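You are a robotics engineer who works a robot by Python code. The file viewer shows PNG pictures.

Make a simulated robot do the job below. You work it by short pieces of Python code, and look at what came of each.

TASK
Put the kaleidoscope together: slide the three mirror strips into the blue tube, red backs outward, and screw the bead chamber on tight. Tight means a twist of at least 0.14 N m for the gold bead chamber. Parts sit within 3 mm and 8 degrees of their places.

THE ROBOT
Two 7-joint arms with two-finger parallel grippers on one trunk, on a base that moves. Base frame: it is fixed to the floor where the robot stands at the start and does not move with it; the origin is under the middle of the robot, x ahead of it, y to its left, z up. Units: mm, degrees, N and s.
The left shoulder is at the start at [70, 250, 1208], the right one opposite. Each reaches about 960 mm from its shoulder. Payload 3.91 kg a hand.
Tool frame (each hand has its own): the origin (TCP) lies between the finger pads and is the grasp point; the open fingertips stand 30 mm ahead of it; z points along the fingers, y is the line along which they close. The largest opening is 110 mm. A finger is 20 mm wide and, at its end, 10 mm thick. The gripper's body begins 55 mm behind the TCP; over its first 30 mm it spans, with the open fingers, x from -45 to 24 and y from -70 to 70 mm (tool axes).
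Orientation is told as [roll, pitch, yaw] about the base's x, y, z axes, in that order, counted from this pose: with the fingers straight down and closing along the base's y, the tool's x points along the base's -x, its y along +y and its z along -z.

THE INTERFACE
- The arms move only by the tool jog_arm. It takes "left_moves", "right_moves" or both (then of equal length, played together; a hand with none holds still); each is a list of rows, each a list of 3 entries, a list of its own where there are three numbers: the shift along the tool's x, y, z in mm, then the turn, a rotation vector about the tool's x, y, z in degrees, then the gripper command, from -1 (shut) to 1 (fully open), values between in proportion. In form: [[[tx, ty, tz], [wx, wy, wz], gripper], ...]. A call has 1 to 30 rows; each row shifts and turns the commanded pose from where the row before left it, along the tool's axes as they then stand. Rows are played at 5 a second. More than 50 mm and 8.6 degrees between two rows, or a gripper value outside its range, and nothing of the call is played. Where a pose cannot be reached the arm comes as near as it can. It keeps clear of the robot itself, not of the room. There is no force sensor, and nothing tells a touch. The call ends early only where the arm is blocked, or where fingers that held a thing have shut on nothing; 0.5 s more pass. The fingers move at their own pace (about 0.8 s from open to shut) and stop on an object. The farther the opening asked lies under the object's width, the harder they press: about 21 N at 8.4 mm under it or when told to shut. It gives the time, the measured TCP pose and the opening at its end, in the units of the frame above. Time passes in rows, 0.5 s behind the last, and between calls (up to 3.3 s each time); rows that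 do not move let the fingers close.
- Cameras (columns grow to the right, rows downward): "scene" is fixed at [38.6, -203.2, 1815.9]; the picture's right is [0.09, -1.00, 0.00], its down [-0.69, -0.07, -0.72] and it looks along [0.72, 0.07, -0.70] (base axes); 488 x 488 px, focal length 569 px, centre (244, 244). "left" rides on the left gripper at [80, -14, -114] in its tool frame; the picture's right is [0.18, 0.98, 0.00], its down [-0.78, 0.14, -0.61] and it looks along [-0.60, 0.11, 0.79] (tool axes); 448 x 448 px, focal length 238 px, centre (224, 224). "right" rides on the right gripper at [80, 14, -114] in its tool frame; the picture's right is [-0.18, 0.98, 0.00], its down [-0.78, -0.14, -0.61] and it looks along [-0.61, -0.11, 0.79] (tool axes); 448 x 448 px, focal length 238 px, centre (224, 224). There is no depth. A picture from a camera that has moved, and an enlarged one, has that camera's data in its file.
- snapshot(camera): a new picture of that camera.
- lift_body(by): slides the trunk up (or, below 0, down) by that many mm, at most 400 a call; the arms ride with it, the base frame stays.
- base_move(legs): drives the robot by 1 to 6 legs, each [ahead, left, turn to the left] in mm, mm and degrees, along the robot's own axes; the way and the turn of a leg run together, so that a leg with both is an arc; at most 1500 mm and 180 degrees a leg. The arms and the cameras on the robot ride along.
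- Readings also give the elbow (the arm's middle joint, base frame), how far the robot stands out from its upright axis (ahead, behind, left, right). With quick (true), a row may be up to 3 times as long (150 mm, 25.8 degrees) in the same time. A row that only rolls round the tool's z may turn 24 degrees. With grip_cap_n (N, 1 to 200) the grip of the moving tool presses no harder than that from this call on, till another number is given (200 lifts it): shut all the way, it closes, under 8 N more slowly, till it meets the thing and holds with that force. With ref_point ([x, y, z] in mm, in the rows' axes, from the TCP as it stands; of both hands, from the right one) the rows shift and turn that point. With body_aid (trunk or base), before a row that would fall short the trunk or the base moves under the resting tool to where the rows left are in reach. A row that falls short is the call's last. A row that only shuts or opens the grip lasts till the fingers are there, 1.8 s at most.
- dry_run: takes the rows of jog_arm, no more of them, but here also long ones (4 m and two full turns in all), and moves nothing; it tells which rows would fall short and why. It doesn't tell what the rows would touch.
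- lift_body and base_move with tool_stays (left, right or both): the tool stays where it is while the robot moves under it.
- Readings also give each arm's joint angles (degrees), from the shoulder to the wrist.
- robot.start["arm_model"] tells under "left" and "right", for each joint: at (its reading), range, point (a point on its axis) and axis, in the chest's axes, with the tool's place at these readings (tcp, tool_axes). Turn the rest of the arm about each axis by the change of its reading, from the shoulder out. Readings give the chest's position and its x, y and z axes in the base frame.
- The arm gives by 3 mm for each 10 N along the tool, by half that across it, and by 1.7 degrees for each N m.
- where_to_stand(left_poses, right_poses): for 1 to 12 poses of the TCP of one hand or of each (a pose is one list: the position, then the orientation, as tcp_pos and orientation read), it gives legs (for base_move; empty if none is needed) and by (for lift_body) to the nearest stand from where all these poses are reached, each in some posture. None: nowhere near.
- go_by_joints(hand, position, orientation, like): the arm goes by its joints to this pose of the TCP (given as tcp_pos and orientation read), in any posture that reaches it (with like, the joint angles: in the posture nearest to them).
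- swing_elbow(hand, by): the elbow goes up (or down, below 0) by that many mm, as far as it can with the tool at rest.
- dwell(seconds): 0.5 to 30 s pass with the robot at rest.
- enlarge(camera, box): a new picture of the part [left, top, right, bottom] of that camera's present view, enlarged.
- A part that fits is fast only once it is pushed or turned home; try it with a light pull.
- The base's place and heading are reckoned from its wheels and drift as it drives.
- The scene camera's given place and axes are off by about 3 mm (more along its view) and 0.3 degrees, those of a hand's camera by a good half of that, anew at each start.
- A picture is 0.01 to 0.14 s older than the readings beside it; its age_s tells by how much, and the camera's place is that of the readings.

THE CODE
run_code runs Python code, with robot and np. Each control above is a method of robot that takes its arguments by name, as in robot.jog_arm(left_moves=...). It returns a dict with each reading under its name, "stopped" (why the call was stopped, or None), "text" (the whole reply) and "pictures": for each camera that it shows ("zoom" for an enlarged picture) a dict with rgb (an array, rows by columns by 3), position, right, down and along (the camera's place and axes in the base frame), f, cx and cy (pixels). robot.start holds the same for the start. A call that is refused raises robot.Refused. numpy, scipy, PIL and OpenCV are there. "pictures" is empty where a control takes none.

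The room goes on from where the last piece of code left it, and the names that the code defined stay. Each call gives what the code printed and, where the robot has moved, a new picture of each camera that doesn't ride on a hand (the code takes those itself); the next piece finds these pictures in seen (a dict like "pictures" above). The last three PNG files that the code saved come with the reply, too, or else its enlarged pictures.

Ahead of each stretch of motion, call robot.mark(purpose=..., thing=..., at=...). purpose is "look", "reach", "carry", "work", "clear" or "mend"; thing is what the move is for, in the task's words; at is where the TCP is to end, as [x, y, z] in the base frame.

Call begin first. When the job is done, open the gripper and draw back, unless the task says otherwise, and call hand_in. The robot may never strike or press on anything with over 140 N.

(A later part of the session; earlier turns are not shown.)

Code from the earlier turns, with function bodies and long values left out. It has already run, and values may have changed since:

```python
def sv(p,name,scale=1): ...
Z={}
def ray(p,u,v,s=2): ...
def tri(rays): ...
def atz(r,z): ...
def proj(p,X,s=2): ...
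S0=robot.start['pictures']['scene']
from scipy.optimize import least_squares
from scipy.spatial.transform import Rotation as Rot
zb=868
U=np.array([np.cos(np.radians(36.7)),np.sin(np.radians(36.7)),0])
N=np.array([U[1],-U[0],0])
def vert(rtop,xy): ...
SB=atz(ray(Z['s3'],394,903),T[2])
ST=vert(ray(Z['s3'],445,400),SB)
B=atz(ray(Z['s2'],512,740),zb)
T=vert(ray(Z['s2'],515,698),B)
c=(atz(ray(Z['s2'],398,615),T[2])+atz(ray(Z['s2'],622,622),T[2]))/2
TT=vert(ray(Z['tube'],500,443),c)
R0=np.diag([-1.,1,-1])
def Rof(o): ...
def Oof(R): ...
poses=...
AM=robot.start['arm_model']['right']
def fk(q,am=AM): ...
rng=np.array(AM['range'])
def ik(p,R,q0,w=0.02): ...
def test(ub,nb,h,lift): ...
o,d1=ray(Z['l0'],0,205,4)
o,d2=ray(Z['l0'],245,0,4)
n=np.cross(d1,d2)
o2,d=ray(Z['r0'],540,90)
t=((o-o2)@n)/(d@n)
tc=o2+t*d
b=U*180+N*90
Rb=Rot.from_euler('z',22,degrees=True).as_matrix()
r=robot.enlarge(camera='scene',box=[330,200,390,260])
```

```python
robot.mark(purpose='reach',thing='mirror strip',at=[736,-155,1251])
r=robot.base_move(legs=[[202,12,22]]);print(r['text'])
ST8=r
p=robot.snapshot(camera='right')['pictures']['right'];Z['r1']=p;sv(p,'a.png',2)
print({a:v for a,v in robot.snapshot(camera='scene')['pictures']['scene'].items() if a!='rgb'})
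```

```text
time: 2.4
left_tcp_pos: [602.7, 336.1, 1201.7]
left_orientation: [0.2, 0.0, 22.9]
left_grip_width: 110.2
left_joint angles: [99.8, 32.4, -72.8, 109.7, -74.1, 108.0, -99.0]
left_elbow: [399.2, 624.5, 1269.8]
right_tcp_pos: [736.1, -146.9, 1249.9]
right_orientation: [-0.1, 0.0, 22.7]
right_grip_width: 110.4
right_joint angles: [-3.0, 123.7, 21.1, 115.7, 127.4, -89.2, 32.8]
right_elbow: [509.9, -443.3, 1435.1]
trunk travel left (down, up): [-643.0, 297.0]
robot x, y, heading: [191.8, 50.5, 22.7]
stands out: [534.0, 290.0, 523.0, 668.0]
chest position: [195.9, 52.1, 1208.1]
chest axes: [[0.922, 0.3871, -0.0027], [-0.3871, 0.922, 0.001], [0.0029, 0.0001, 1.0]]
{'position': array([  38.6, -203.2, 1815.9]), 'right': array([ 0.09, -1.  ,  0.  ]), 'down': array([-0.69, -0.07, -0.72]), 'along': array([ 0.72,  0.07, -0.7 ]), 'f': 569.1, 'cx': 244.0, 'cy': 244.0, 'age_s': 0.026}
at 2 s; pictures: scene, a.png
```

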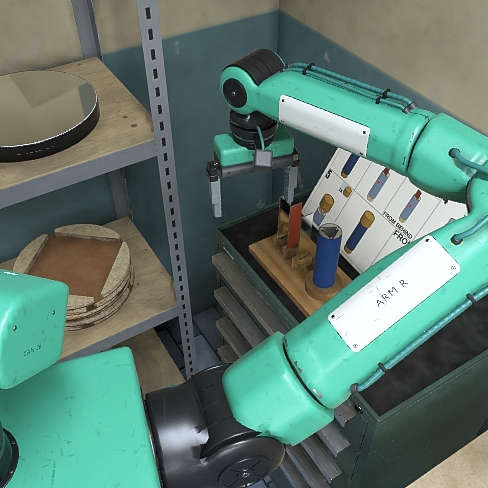

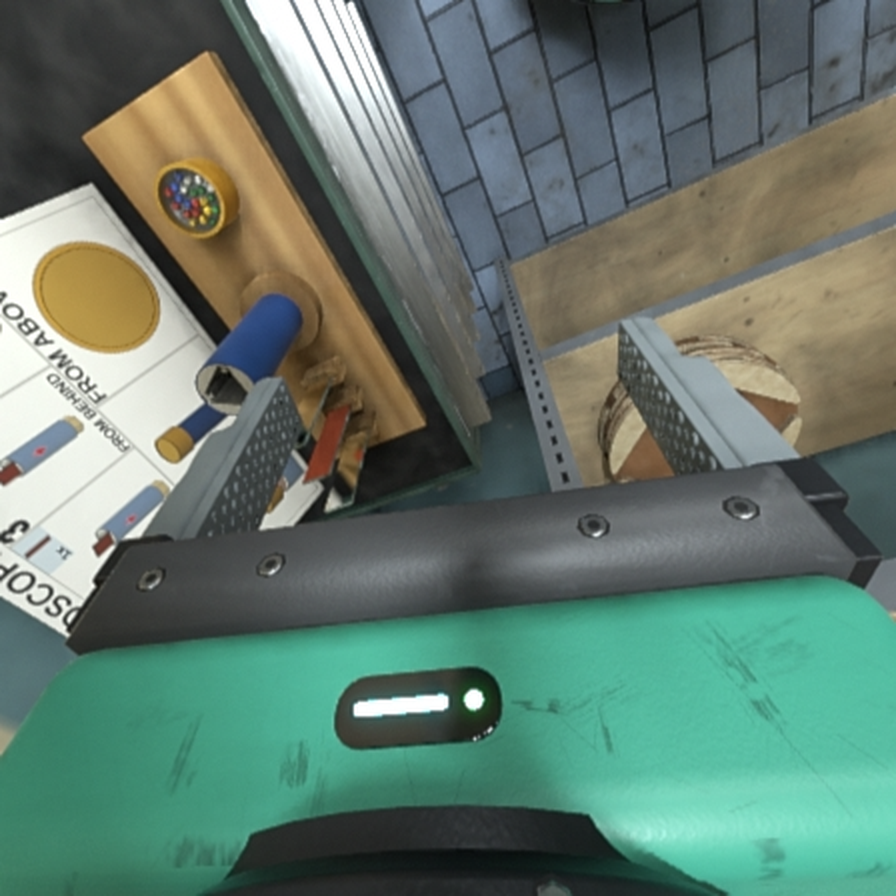

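```python
def zoom(cam,box,key=None,fn=None,s=2):
    p=robot.enlarge(camera=cam,box=[int(round(b)) for b in box])['pictures']['zoom']
    p=dict(p);p['tcp']=np.array(ST8['right_tcp_pos']);p['ori']=np.array(ST8['right_orientation']);p['cam']=cam;p['w']=ST8['right_grip_width']
    if key: Z[key]=p
    if fn: sv(p,fn,s)
    return p
zoom('right',[90,160,190,260],'r1a','a.png');zoom('right',[30,20,140,130],'r1b','b.png');zoom('scene',[200,130,305,235],'s_r1','c.png')
print()
```

```text
at 2 s; pictures: a.png, b.png, c.png
```

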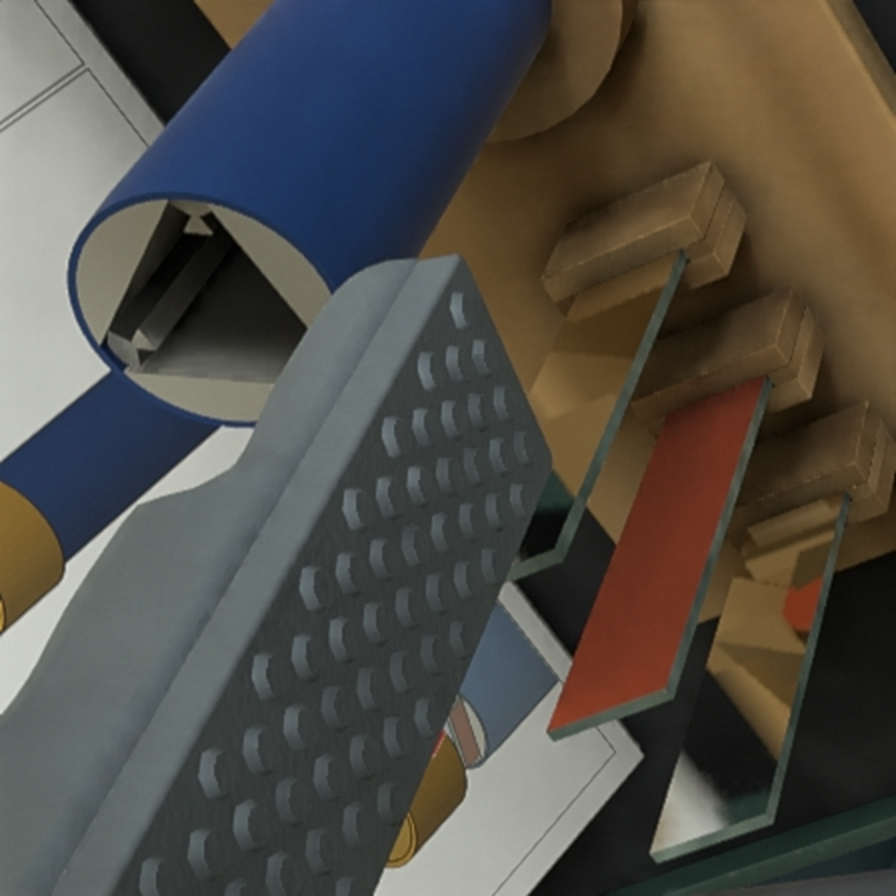

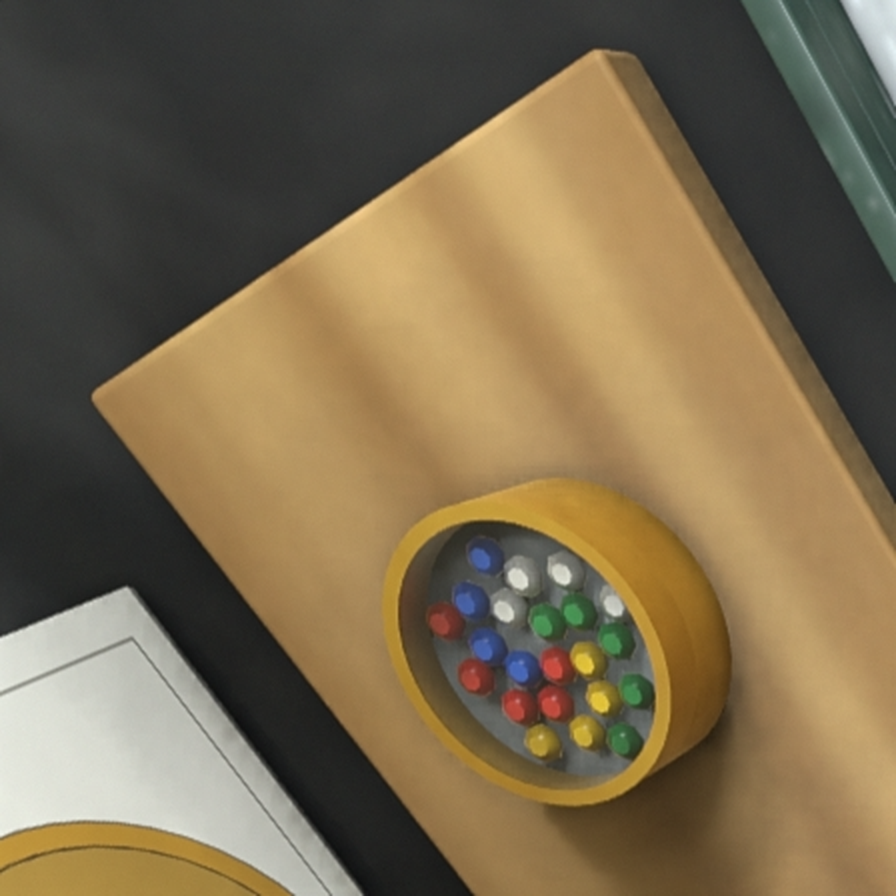

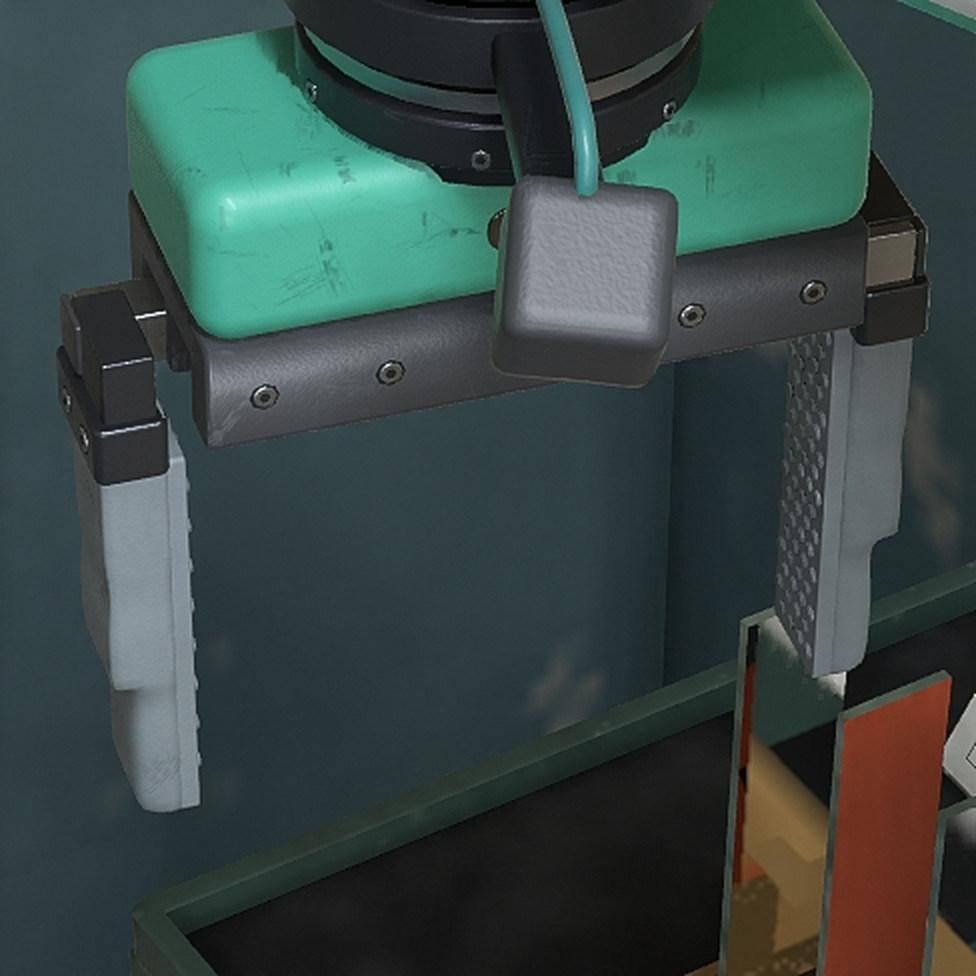

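```python
for n,a,b in [('A near',(184,148),(771,820)),('A far',(322,93),(654,858)),('B near',(312,270),(670,695)),('B far',(450,213),(552,735)),('C near',(445,400),(559,557)),('Bbot',(272,773),(767,379)),('Cbot',(394,903),(683,253))]:
    print(n,tri([ray(Z['s3'],*a),ray(Z['r1a'],*b)]))
for n,a,b in [('l1',(708,313),(123,370)),('l2',(763,360),(103,344)),('l3',(582,642),(168,200)),('l4',(494,643),(209,205))]:
    print(n,tri([ray(Z['tube'],*a),ray(Z['r1a'],*b)]))
for n,a,b,c in [('corner top',(345,797),(467,421),(600,49)),('red',(484,311),(414,775),(446,620)),('green',(295,276),(546,771),(637,691)),('yel',(343,294),(514,767),(588,659))]:
    print(n,tri([ray(Z['s1'],*a),ray(Z['r1b'],*c)]),tri([ray(Z['r0z'],*b),ray(Z['r1b'],*c)]))
R=Rof(ST8['right_orientation']);P=np.array(ST8['right_tcp_pos'])
for n,a,b in [('s1',(264,396),(741,508)),('s2',(390,372),(594,525)),('s3',(692,314),(271,565)),('s4',(813,292),(150,579)),('tipL',(200,805),(619,321)),('tipR',(812,677),(282.5,377))]:
    X,e=tri([ray(Z['s_r1'],*a),ray(Z['r1'],*b)]);print(n,R.T@(X-P),e)
print(proj(Z['s_r1'],[P+R@[10,55.2,30],P+R@[10,-55.2,30]]))
print(proj(Z['r1a'],[P+R@[10,-55.2,30],P+R@[-10,-55.2,30]]))
print(R.T@(Z['r1']['position']-P),R.T@Z['r1']['right'],R.T@Z['r1']['down'],R.T@Z['r1']['along'])
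```

```text
A near (array([1017.89, -188.24, 1013.12]), [3.07, 3.07])
A far (array([1043.61, -213.71, 1006.67]), [2.48, 2.48])
B near (array([ 980.44, -212.76, 1017.52]), [2.95, 2.95])
B far (array([1000.49, -237.33, 1015.34]), [2.81, 2.81])
C near (array([ 945.96, -237.09, 1019.14]), [2.79, 2.79])
Bbot (array([ 972.82, -211.53,  901.07]), [3.24, 3.24])
Cbot (array([ 940.63, -235.31,  900.89]), [3.27, 3.27])
l1 (array([ 903.98, -311.36, 1038.22]), [2.44, 2.44])
l2 (array([ 900.27, -315.29, 1036.88]), [2.75, 2.75])
l3 (array([ 865.44, -300.67, 1039.8 ]), [2.78, 2.78])
l4 (array([ 865.28, -294.23, 1039.25]), [2.88, 2.88])
corner top (array([ 683.56, -356.65,  874.81]), [3.17, 3.17]) (array([ 683.44, -356.18,  870.56]), [1.24, 1.24])
red (array([ 787.89, -386.79,  901.19]), [3.27, 3.27]) (array([ 787.27, -385.21,  899.69]), [1.07, 1.07])
green (array([ 793.  , -347.59,  902.2 ]), [3.28, 3.28]) (array([ 792.89, -346.32,  899.52]), [1.06, 1.06])
yel (array([ 788.67, -357.31,  902.6 ]), [3.32, 3.32]) (array([ 788.2 , -355.65,  900.92]), [1.06, 1.06])
s1 [ 31.46  42.97 -72.33] [0.12, 0.12]
s2 [ 35.59  23.93 -75.69] [0.04, 0.04]
s3 [  7.76 -35.95 -52.87] [1.12, 1.12]
s4 [ 17.14 -53.18 -60.44] [0.74, 0.74]
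tipL [16.17 53.18 20.11] [1.73, 1.73]
tipR [ 10.1  -58.06  28.12] [2.61, 2.61]
[[172.17 822.11]
 [782.86 696.26]]
[[469.14 251.47]
 [562.18 461.46]]
[  80.08   14.11 -114.62] [-0.18  0.98 -0.  ] [-0.78 -0.14 -0.61] [-0.61 -0.11  0.79]
at 2 s; pictures: none, as the robot has not moved
```

```python
from scipy.interpolate import CubicSpline, PchipInterpolator
RC=R0.T@np.c_[Z['r0']['right'],Z['r0']['down'],Z['r0']['along']]
u_,s_,v_=np.linalg.svd(RC);RC=u_@v_;PC=np.array([80.3,14.0,-113.8])
def camR(p):
    M=np.c_[p['right'],p['down'],p['along']];u_,s_,v_=np.linalg.svd(M);return u_@v_
def toolpose(p):
    R=camR(p)@RC.T;return np.array(p['position'])-R@PC,R
LOG=[]
def now():
    p=robot.snapshot(camera='right')['pictures']['right'];P,R=toolpose(p)
    LOG.append((P,R,np.array(ST8['right_tcp_pos']),np.array(ST8['right_orientation'])))
    return P,R,p
P,R,_=now();CMD=[P.copy(),R.copy()];print(P,Oof(R))
def g(w): return float(np.clip(w/55.-1,-1,1))
def rows_from(ps,Rs,gs,start=None):
    P,R=start or CMD;rows=[]
    for p,Rn,gg in zip(ps,Rs,gs):
        rows.append([list(map(float,R.T@(p-P))),list(map(float,np.degrees(Rot.from_matrix(R.T@Rn).as_rotvec()))),float(gg)]);P,R=p,Rn
    return rows
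def ease(n):
    t=np.arange(1,n+1)/n;return 0.5*t+0.5*(3*t**2-2*t**3)
def line(p,o,n,start=None,e=True):
    P,R=start or CMD;p=np.array(p,float);Rn=Rof(o) if np.shape(o)==(3,) else o;w=Rot.from_matrix(R.T@Rn).as_rotvec()
    ts=ease(n) if e else np.arange(1,n+1)/n
    return [P+(p-P)*t for t in ts],[R@Rot.from_rotvec(w*t).as_matrix() for t in ts]
def play(ps,Rs,gs,**kw):
    global ST8
    if np.isscalar(gs): gs=[gs]*len(ps)
    r=robot.jog_arm(right_moves=rows_from(ps,Rs,gs),**kw);ST8=r
    CMD[0],CMD[1]=ps[-1].copy(),Rs[-1].copy()
    P,R,p=now()
    print('stopped',r['stopped'],'t',r['time'],'\n cmd',CMD[0],Oof(CMD[1]),'\n cam',P,Oof(R),'\n read',r['right_tcp_pos'],r['right_orientation'],'w',r['right_grip_width'],'\n q',r['right_joint angles'],'elbow',r['right_elbow'],'base',r['robot x, y, heading'])
    if r['stopped']: print(r['text'])
    return p
ps,Rs=line([953,-248,1090],[0,0,-53.3],13)
print(robot.dry_run(right_moves=rows_from(ps,Rs,[g(22)]*13))['text'])
```

```text
[ 736.2  -146.24 1250.76] [ 0.04 -0.05 22.83]
every row is in reach
at 2 s; pictures: scene
```

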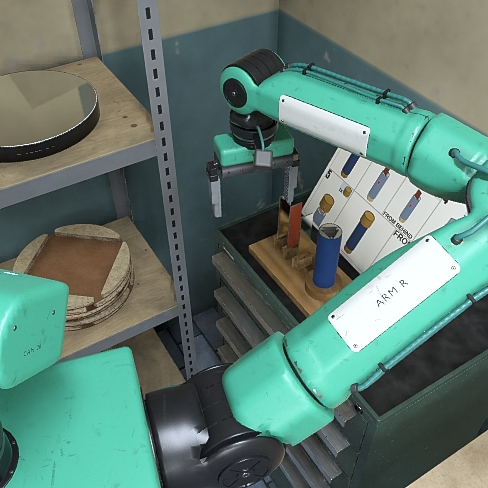

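```python
robot.mark(purpose='reach',thing='mirror strip',at=[953,-248,1090])
p=play(ps,Rs,g(22));Z['r2']=p;sv(p,'a.png',2)
```

```text
stopped None t 6.2 
 cmd [ 953. -248. 1090.] [  0.    0.  -53.3] 
 cam [ 954.17 -249.24 1091.91] [ -0.17  -0.4  -53.37] 
 read [952.8, -249.0, 1092.1] [-0.1, -0.3, -53.5] w 21.5 
 q [-34.7, 128.8, 11.4, 82.3, 127.1, -68.8, 77.4] elbow [619.9, -371.5, 1406.8] base [191.7, 50.5, 22.7]
at 6 s; pictures: scene, a.png
```

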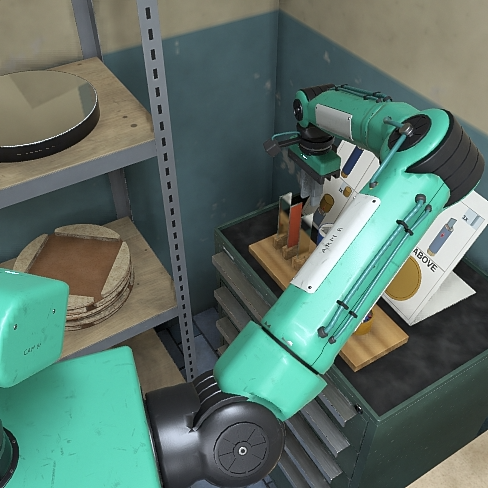

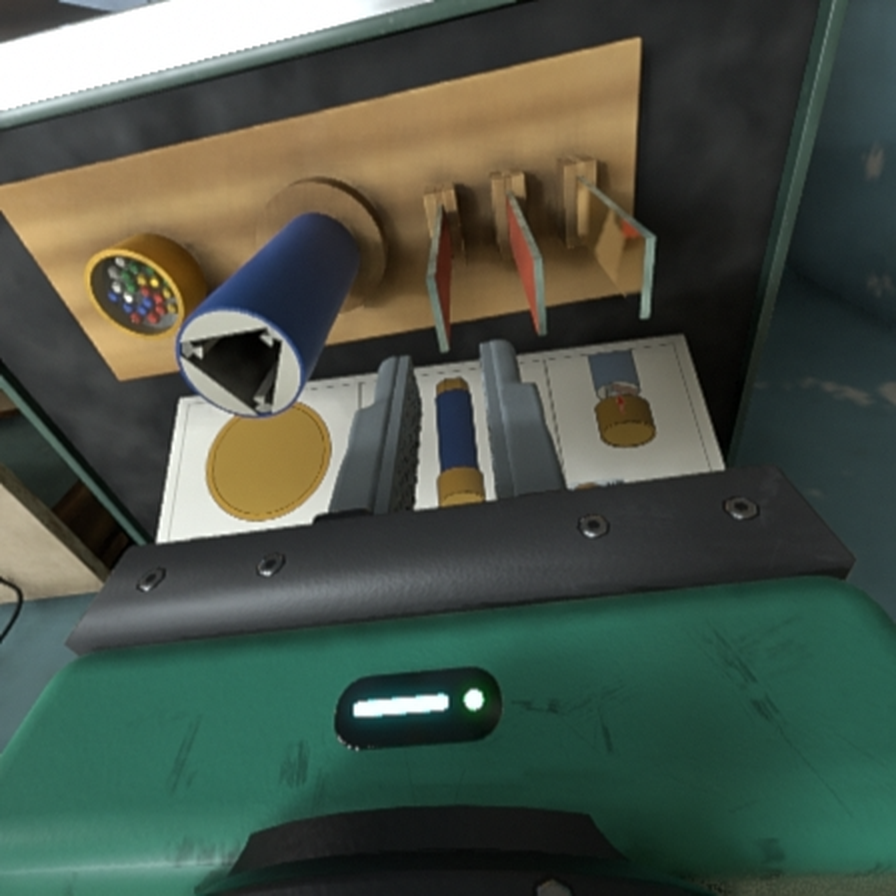

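```python
zoom('right',[84,143,159,218],'r2t','a.png');zoom('right',[205,70,335,200],'r2s','b.png');zoom('right',[185,118,275,208],'r2f','c.png')
zoom('right',[35,105,110,180],'r2c');zoom('scene',[262,140,344,222],'s_r2')
for i in range(3):
    P,R,_=now();print(P,Oof(R))
```

```text
[ 954.17 -249.24 1091.91] [ -0.17  -0.4  -53.37]
[ 954.17 -249.24 1091.91] [ -0.17  -0.4  -53.37]
[ 954.17 -249.24 1091.91] [ -0.17  -0.4  -53.37]
at 6 s; pictures: a.png, b.png, c.png
```

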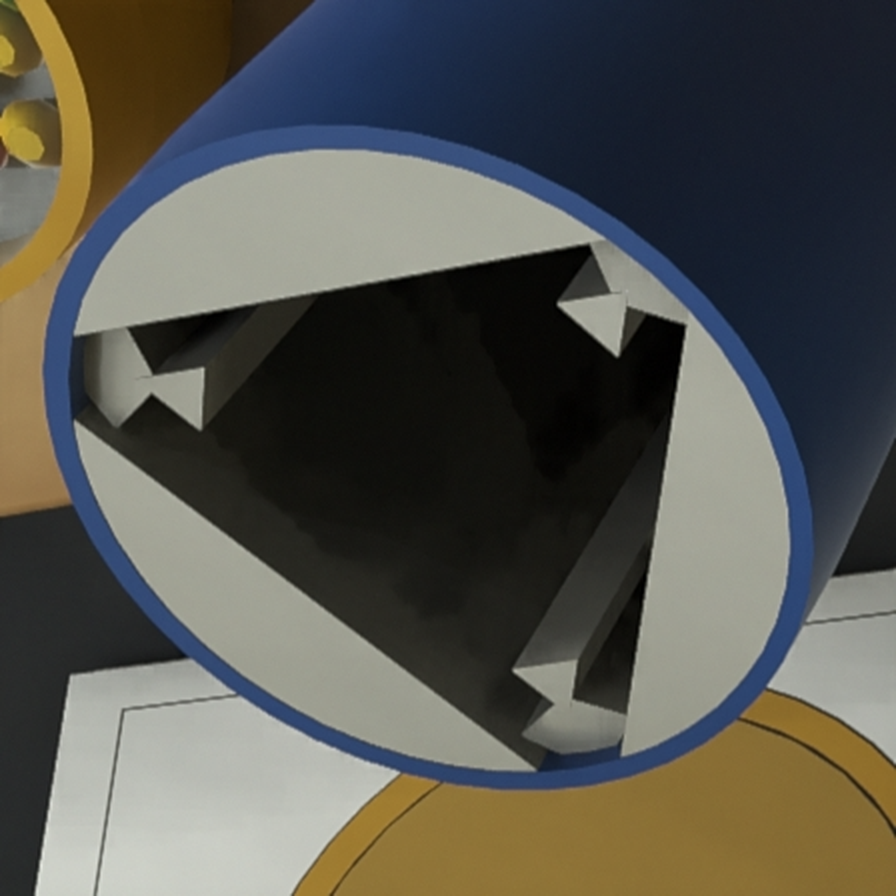

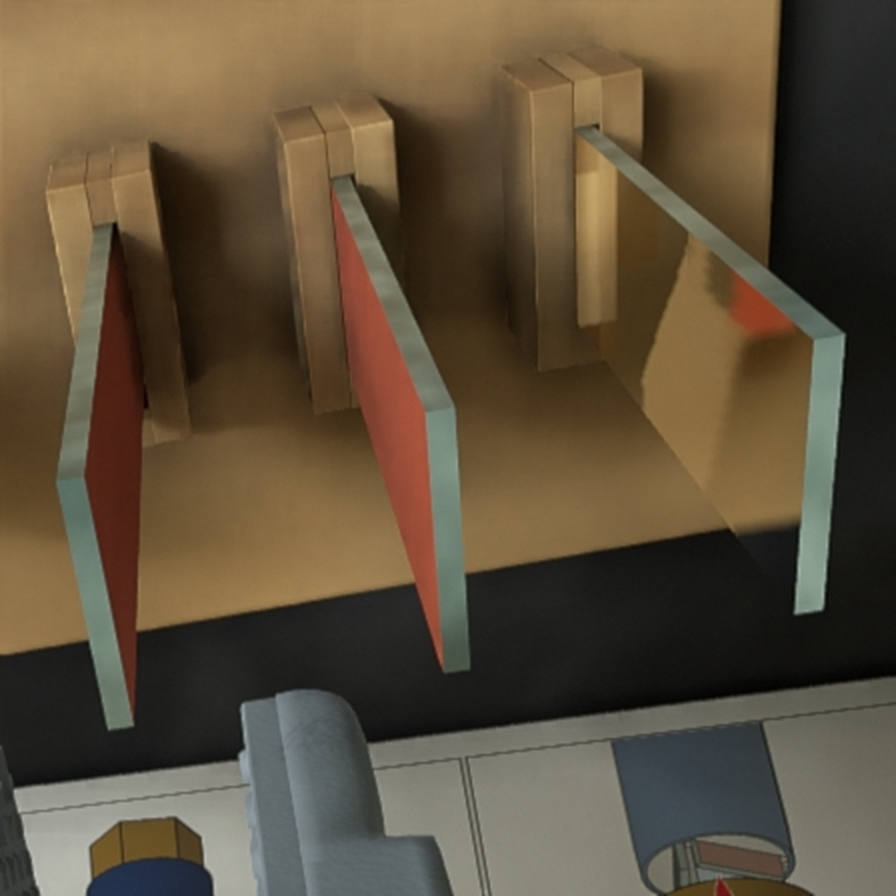

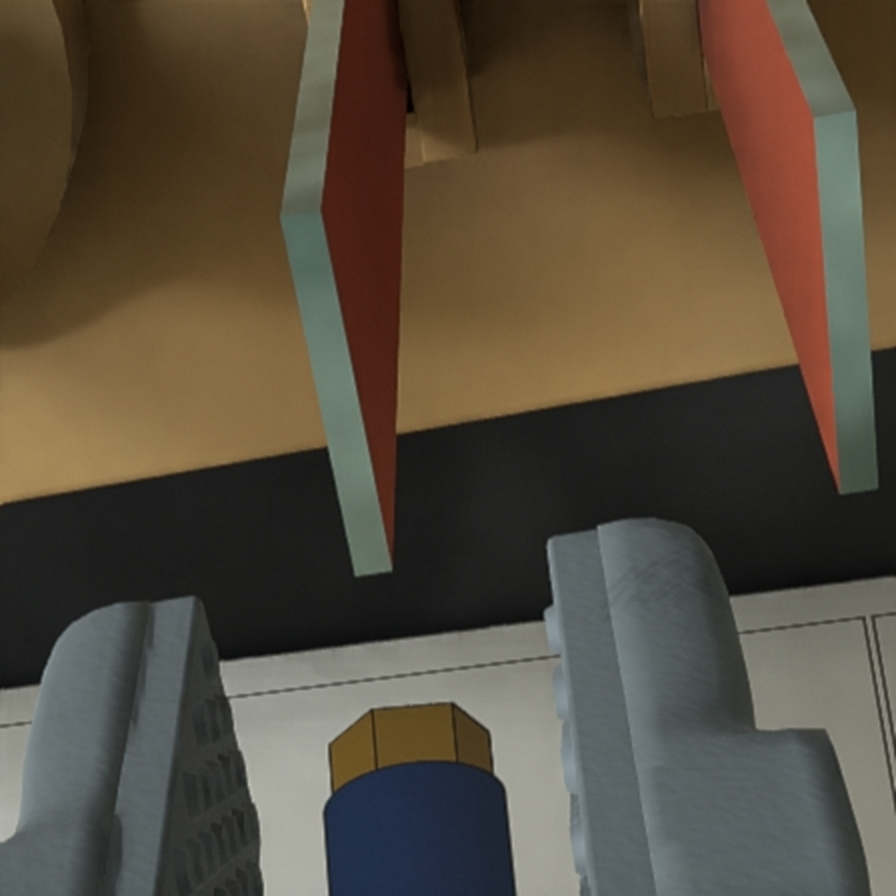

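```python
OBS=[]  # (picture key, pose id, point name, u, v)
def ob(k,pid,d):
    for n,uv in d.items(): OBS.append((k,pid,n,np.array(uv,float)))
ob('s3','S',dict(An=(184,148),Af=(321,93),Bn=(312,270),Bf=(450,213),Cn=(445,400),Cf=(585,339),Bb=(272,773),Cb=(394,903),Ab=(153,650)))
ob('tube','S',dict(l1=(708,313),l2=(763,360),l3=(582,642),l4=(494,643),l5=(207,370),l6=(242,320),r1a=(641,368),r1b=(681,403),r2a=(557,601),r2b=(496,601),r3a=(297,411),r3b=(321,375)))
ob('s1','S',dict(bc=(345,797),red=(484,311),green=(295,276),yel=(343,294)))
ob('s2','S',dict(bc2=(54,402)))
ob('r1a','r1',dict(An=(771,820),Af=(654,858),Bn=(670,695),Bf=(552,735),Cn=(559,557),Bb=(767,379),Cb=(683,253),l1=(123,370),l2=(103,344),l3=(168,200),l4=(209,205)))
ob('r1b','r1',dict(bc=(600,49),red=(446,620),green=(637,691),yel=(588,659),bc3=(92,397)))
ob('r2s','r2',dict(An=(829,338),Af=(809,612),Bn=(440.5,408.5),Bf=(457,671),Cn=(71,479.5),Cf=(121,728),Cb=(104,226),Bb=(342,179),Ab=(587,128)))
ob('r2t','r2',dict(l1=(621,757),l2=(540,770),l3=(75,420),l4=(75,336),l5=(600,241),l6=(686,324),r1a=(578,660),r1b=(514,669),r2a=(201,430),r2b=(204,368),r3a=(558,303),r3b=(619,357)))
ob('r2','r2',dict(bc2=(641,38),bc3=(119,380)))
ob('r1a','r1',{'T:tipR':(460,254)});ob('r2f','r2',{'T:tipR':(196,596),'T:tipL':(548,537)})
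ob('s_r1','r1',{'T:tipL':(200,805),'T:tipR':(812,677),'T:s1':(264,396),'T:s2':(390,372),'T:s3':(692,314),'T:s4':(813,292)})
ob('r1','r1',{'T:s1':(741,508),'T:s2':(594,525),'T:s3':(271,565),'T:s4':(150,579),'T:tipL':(619,321)})
POSE={'r1':(*toolpose(Z['r1']),110.3),'r2':(*toolpose(Z['r2']),21.7)}
X0={}
def isscene(p): return abs(p['position'][2]-1815.9)<1
def rv(w): return Rot.from_rotvec(np.radians(w)).as_matrix()
class M: pass
def BA(extra=None,verbose=True):
    names=sorted({o[2] for o in OBS if not o[2].startswith('T:tip')});pids=list(POSE)
    for n in names:
        if n not in X0:
            X0[n]=np.array([20.,0,-60]) if n.startswith('T:s') else np.array([0.,0,100]) if n.startswith('T:') else tri([ray(Z[o[0]],*o[3]) for o in OBS if o[2]==n])[0]
    x0=np.r_[np.zeros(15+6*len(pids)),np.concatenate([X0[n] for n in names])]
    Rs0=camR(S0)
    def unpack(x):
        m=M();m.sp=np.array(S0['position'])+x[:3];m.sR=rv(x[3:6])@Rs0;m.pc=PC+x[6:9];m.Rc=rv(x[9:12])@RC;m.tip=x[12:15]
        m.pose={k:(POSE[k][0]+x[15+6*i:18+6*i],rv(x[18+6*i:21+6*i])@POSE[k][1],POSE[k][2]) for i,k in enumerate(pids)}
        m.X=dict(zip(names,x[15+6*len(pids):].reshape(-1,3)));return m
    def res(x,det=False):
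        m=unpack(x);out=[];D=[]
        for k,pid,n,uv in OBS:
            p=Z[k]
            if pid!='S': P,R,w=m.pose[pid]
            if n.startswith('T:tip'): X=P+R@np.array([10+m.tip[0],(w/2+m.tip[1])*(1 if n[-1]=='L' else -1),30+m.tip[2]])
            elif n.startswith('T:'): X=P+R@m.X[n]
            else: X=m.X[n]
            c=m.sR.T@(X-m.sp) if isscene(p) else m.Rc.T@(R.T@(X-P)-m.pc)
            e=2*(c[:2]/c[2]*p['f']+[p['cx'],p['cy']])-uv
            sg=np.hypot(1.3,0.12*2*p['f']/c[2]);out.append(e/sg);D.append((k,n,e,sg))
        if det: return D
        out+=[x[:3]/5,x[3:6]/.4,x[6:9]/1.5,x[9:12]/.17,x[12:15]/.5,(x[15:15+6*len(pids)].reshape(-1,6)/[.5,.5,.5,.1,.1,.1]).ravel()]
        if extra: out.append(np.array(extra(m)))
        return np.concatenate(out)
    s=least_squares(res,x0,loss='soft_l1',f_scale=2.5,x_scale='jac');m=unpack(s.x);X0.update(m.X)
    if verbose:
        print('cost',s.cost,'scene',s.x[:6],'mount',s.x[6:12],'tip',s.x[12:15]);print(dict(zip(pids,s.x[15:15+6*len(pids)].reshape(-1,6))))
        for k,n,e,sg in res(s.x,True):
            if np.abs(e).max()>2*sg: print('  res',k,n,e)
    return m
def flat(m):
    z=np.array([m.X['l%d'%i][2] for i in range(1,7)]);z2=np.array([m.X[a+b][2] for a in 'ABC' for b in 'nf']);z3=np.array([m.X[a][2] for a in ('bc','bc2','bc3')]);z4=np.array([m.X['r'+a+b][2] for a in '123' for b in 'ab'])
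    return np.r_[(z-z.mean())/.1,(z2-z2.mean())/.2,(z3-z3.mean())/.7,(z4-z4.mean())/.1]
m=BA(flat)
for n in m.X: print(n,m.X[n])
def tubeinfo(m):
    L=np.array([m.X['l%d'%i] for i in range(1,7)]);c=L.mean(0);print('tube',c);an=[]
    for a,b,ra,rb in [(5,0,'r3b','r1a'),(1,2,'r1b','r2a'),(3,4,'r2b','r3a')]:
        d=L[b]-L[a];n=np.array([-d[1],d[0],0]);n/=np.linalg.norm(n);an.append(np.degrees(np.arctan2(n[1],n[0])))
        print(' normal',an[-1].round(2),'wall',((L[a]-c)@n).round(2),'len',np.linalg.norm(d).round(2),'ribs',((m.X[ra]-c)@n).round(2),((m.X[rb]-c)@n).round(2),np.linalg.norm(m.X[ra]-m.X[rb]).round(2),(m.X[ra][2]-c[2]).round(2))
    return c,an
tubeinfo(m)
for a in 'ABC':
    d=m.X[a+'f']-m.X[a+'n'];print(a,(m.X[a+'f']+m.X[a+'n'])/2,np.linalg.norm(d),np.degrees(np.arctan2(d[1],d[0])),(m.X[a+'n']-m.X[a+'b'])@np.c_[U,N,[0,0,1]])
```

```text
cost 27.535556340336232 scene [-10.     2.47   2.81   0.19  -0.09   0.01] mount [-0.98 -0.29  0.81 -0.01  0.05  0.03] tip [ 0.33  0.91 -0.06]
{'r1': array([ 0.17, -0.29, -0.04, -0.06,  0.03, -0.01]), 'r2': array([-0.09,  0.27,  0.01,  0.  , -0.05, -0.01])}
  res r2t l6 [ 0.75 -4.77]
Ab [1005.02 -184.89  898.27]
Af [1020.7  -209.98 1024.96]
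An [1002.66 -185.82 1024.99]
Bb [ 972.74 -209.15  898.78]
Bf [ 988.49 -233.92 1024.94]
Bn [ 970.56 -209.75 1025.01]
Cb [ 940.26 -233.08  898.8 ]
Cf [ 956.44 -258.09 1024.96]
Cn [ 938.5  -233.93 1024.9 ]
T:s1 [ 24.01  46.32 -64.48]
T:s2 [ 24.29  25.6  -64.62]
T:s3 [ 23.44 -25.48 -64.02]
T:s4 [ 24.54 -45.76 -64.73]
bc [ 683.15 -355.75  869.37]
bc2 [1003.14 -117.61  869.31]
bc3 [ 766.62 -467.13  869.79]
green [ 792.81 -346.18  898.6 ]
l1 [ 900.8  -308.44 1039.92]
l2 [ 895.98 -312.14 1039.88]
l3 [ 863.43 -298.15 1039.97]
l4 [ 862.75 -291.74 1040.01]
l5 [ 890.77 -270.89 1039.98]
l6 [ 896.81 -273.75 1039.97]
r1a [ 896.19 -303.38 1037.94]
r1b [ 892.44 -306.19 1037.94]
r2a [ 870.16 -296.69 1037.9 ]
r2b [ 869.67 -292.13 1037.91]
r3a [ 889.02 -277.59 1037.93]
r3b [ 893.32 -279.49 1037.92]
red [ 787.43 -385.47  897.98]
yel [ 788.43 -355.95  899.05]
tube [ 885.09 -292.52 1039.95]
 normal 6.56 wall 13.79 len 34.93 ribs 9.66 9.79 24.06 -2.04
 normal -113.26 wall 13.73 len 35.42 ribs 9.66 9.72 24.21 -2.02
 normal 126.67 wall 13.96 len 34.92 ribs 9.52 9.62 24.2 -2.05
A [1011.68 -197.9  1024.97] 30.162865919474953 -53.25345717527232 [ -2.44  -0.67 126.72]
B [ 979.53 -221.84 1024.98] 30.093507144640064 -53.433432495713745 [ -2.11  -0.82 126.23]
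C [ 947.47 -246.01 1024.93] 30.092585108735822 -53.40637824572657 [ -1.91  -0.36 126.1 ]
at 6 s; pictures: none, as the robot has not moved
```

```python
CMD[0],CMD[1]=m.pose['r2'][0].copy(),m.pose['r2'][1].copy()
robot.mark(purpose='reach',thing='mirror strip',at=[949.3,-244.9,1045])
ps,Rs=line([949.3,-244.9,1044.5],[0,0,-53.4],4)
p=play(ps,Rs,g(22));Z['r3']=p
zoom('right',[180,140,280,240],'r3f','b.png');zoom('scene',[275,180,330,235],'s_r3','c.png');sv(p,'a.png',2)
```

```text
stopped None t 7.6 
 cmd [ 949.3 -244.9 1044.5] [  0.   -0.  -53.4] 
 cam [ 946.7  -244.02 1040.31] [  0.08   0.27 -53.44] 
 read [946.8, -243.0, 1041.4] [0.3, 0.2, -53.4] w 21.5 
 q [-38.4, 128.1, 10.5, 84.9, 126.3, -62.8, 78.8] elbow [633.7, -376.1, 1391.7] base [191.7, 50.5, 22.7]
at 8 s; pictures: scene, b.png, c.png, a.png
```

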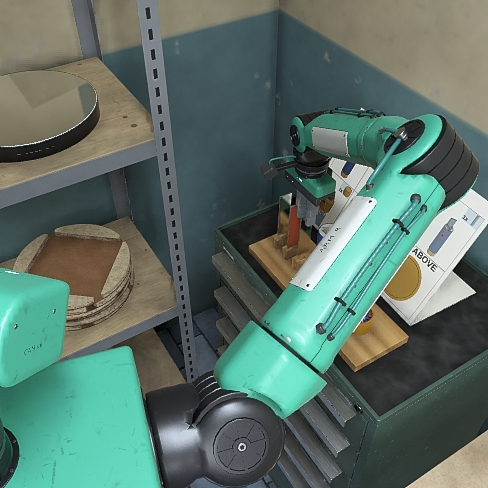

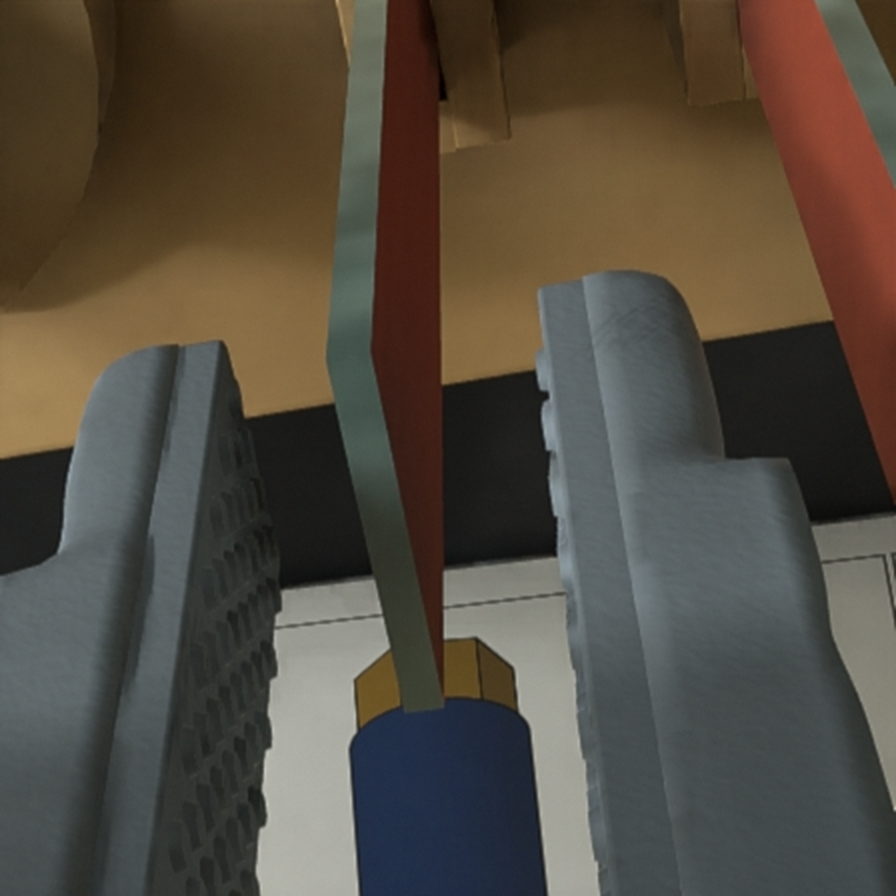

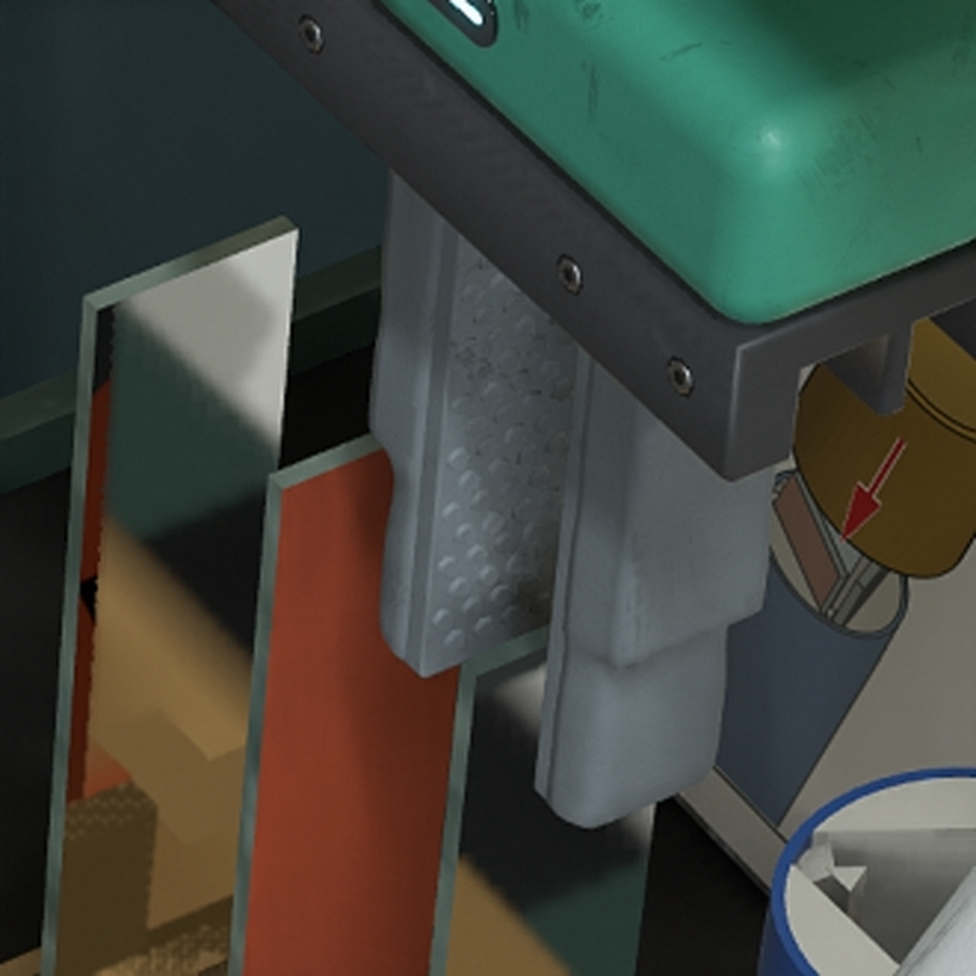

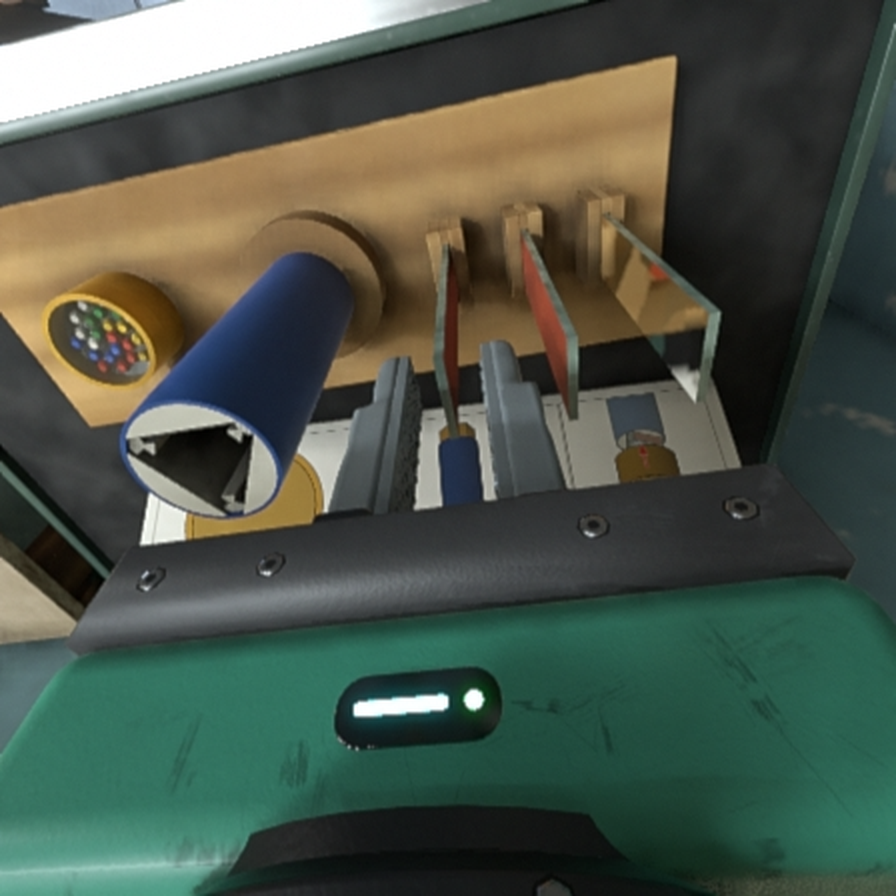

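```python
zoom('right',[56,185,146,275],'r3t','a.png');zoom('right',[205,80,365,240],'r3s','b.png');zoom('right',[18,125,98,205],'r3c','c.png');print()
```

```text
at 8 s; pictures: a.png, b.png, c.png
```

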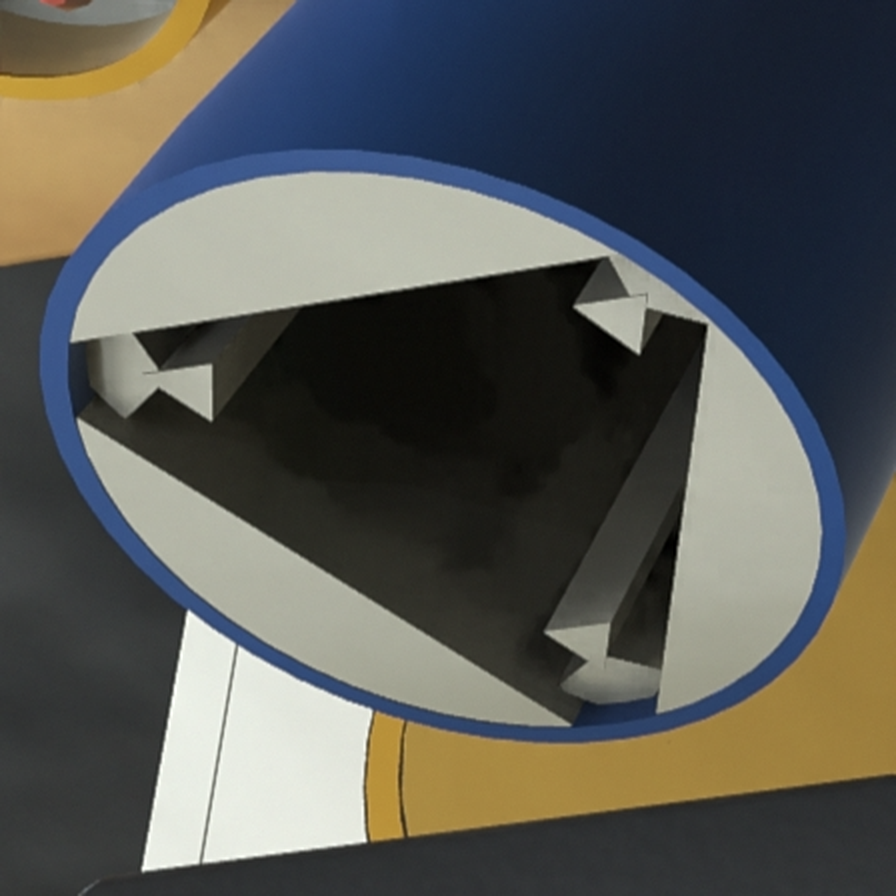

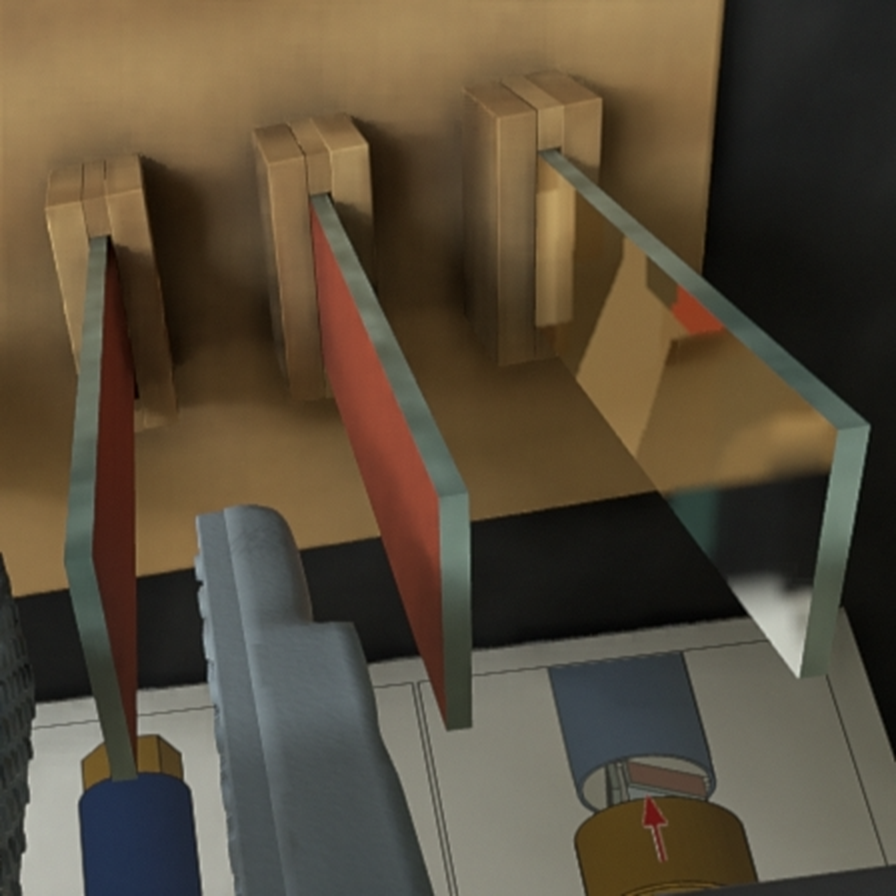

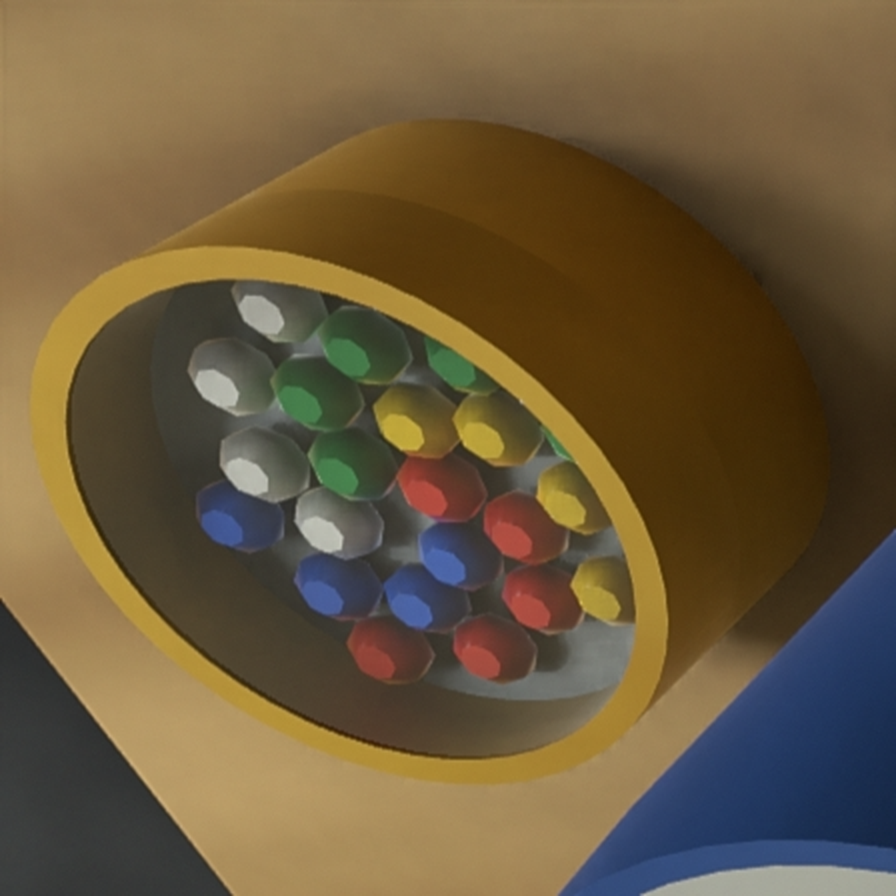

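```python
def meas():
    P,R,p=now();P2=np.array(ST8['right_tcp_pos']);R2=Rof(ST8['right_orientation'])
    return (P+P2)/2,Rot.from_matrix([R,R2]).mean().as_matrix()
POSE['r3']=(*meas(),21.7)
POSE['r2']=(np.array([953.5,-249.1,1092.0]),Rof([-.14,-.35,-53.43]),21.7)
POSE['r1']=(np.array([736.15,-146.6,1250.3]),Rof([-.03,-.03,22.77]),110.3)
ob('r3t','r3',dict(l1=(657,713),l2=(573,726),l3=(78,418),l4=(72,343),l5=(614,257),l6=(707,324),r1a=(610,623),r1b=(545,632),r2a=(213,421),r2b=(212,364),r3a=(574,306),r3b=(640,355)))
ob('r3s','r3',dict(An=(853,428),Af=(813,676),Bn=(453,495),Bf=(459,729),Cb=(99,238),Bb=(320,197),Ab=(549,152)))
ob('r3f','r3',{'Cn':(349,359),'Cf':(424,711),'T:tipR':(221,340),'T:tipL':(538,287)})
ob('r3c','r3',dict(red=(390,649),yel=(418,420)))
ob('r3','r3',dict(bc2=(677,56),bc3=(90,427)))
ob('s_r3','r3',{'T:s3':(569,274),'T:s4':(680,377),'T:tipL':(422,678),'T:tipR':(534,788)})
m=BA(flat);tubeinfo(m)
for a in 'ABC':
    d=m.X[a+'f']-m.X[a+'n'];print(a,(m.X[a+'f']+m.X[a+'n'])/2,np.linalg.norm(d),np.degrees(np.arctan2(d[1],d[0])),(m.X[a+'n']-m.X[a+'b'])@np.c_[U,N,[0,0,1]])
P,R,_=m.pose['r3'];print(P,Oof(R))
for n in ['Cn','Cf','Cb']: print(n,R.T@(m.X[n]-P))
for n in ['T:s1','T:s2','T:s3','T:s4','bc','bc2','bc3']: print(m.X[n])
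```

```text
cost 34.91167020765393 scene [-9.79  1.58  2.32  0.27 -0.07  0.  ] mount [-1.12 -0.53  1.04 -0.07  0.01 -0.02] tip [ 0.18  0.87 -0.09]
{'r1': array([-0.1 , -0.06, -0.11,  0.01,  0.07, -0.01]), 'r2': array([-0.15,  0.41, -0.42,  0.03, -0.04,  0.01]), 'r3': array([ 0.34, -0.35,  0.53, -0.07,  0.01, -0.01])}
  res r2t l6 [ 0.94 -6.08]
tube [ 884.54 -292.28 1039.39]
 normal 6.68 wall 13.78 len 34.96 ribs 9.67 9.71 24.02 -2.02
 normal -113.35 wall 13.71 len 35.42 ribs 9.66 9.74 24.12 -2.01
 normal 126.6 wall 13.92 len 34.88 ribs 9.52 9.65 24.14 -2.06
A [1011.14 -197.73 1024.45] 30.13917243476854 -53.17258262861037 [ -2.84  -0.68 126.98]
B [ 978.93 -221.67 1024.47] 30.10150902854279 -53.38079096428366 [ -2.41  -0.77 126.4 ]
C [ 946.91 -245.83 1024.42] 30.05050807200909 -53.47342378897852 [ -2.12  -0.23 126.23]
[ 947.09 -243.86 1041.38] [  0.14   0.19 -53.43]
Cn [13.49 -1.35 17.02]
Cf [-16.56  -1.37  16.87]
Cb [ 12.85   0.46 143.26]
[ 23.91  46.14 -64.39]
[ 24.23  25.43 -64.55]
[ 23.74 -25.37 -64.19]
[ 23.83 -46.26 -64.15]
[ 682.83 -355.27  868.65]
[1002.85 -117.09  868.71]
[ 766.17 -466.41  869.31]
at 8 s; pictures: none, as the robot has not moved
```

```python
CMD[0],CMD[1]=P.copy(),R.copy()
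t=P+R@[-1.6,0.6,0]
robot.mark(purpose='reach',thing='mirror strip',at=list(map(float,t.round(1))))
p=play([t,t],[R,R],[g(14),-1]);Z['r4']=p
zoom('right',[170,100,290,220],'r4f','b.png');zoom('scene',[270,190,350,270],'s_r4','c.png')
```

```text
stopped None t 8.3 
 cmd [ 948.52 -244.79 1041.38] [  0.14   0.19 -53.43] 
 cam [ 948.68 -244.52 1041.84] [  0.05   0.32 -53.37] 
 read [948.6, -245.1, 1042.4] [0.2, 0.3, -53.4] w 2.2 
 q [-38.5, 128.0, 10.6, 84.5, 126.5, -63.0, 78.5] elbow [633.3, -376.0, 1389.7] base [191.7, 50.5, 22.7]
at 8 s; pictures: scene, b.png, c.png
```

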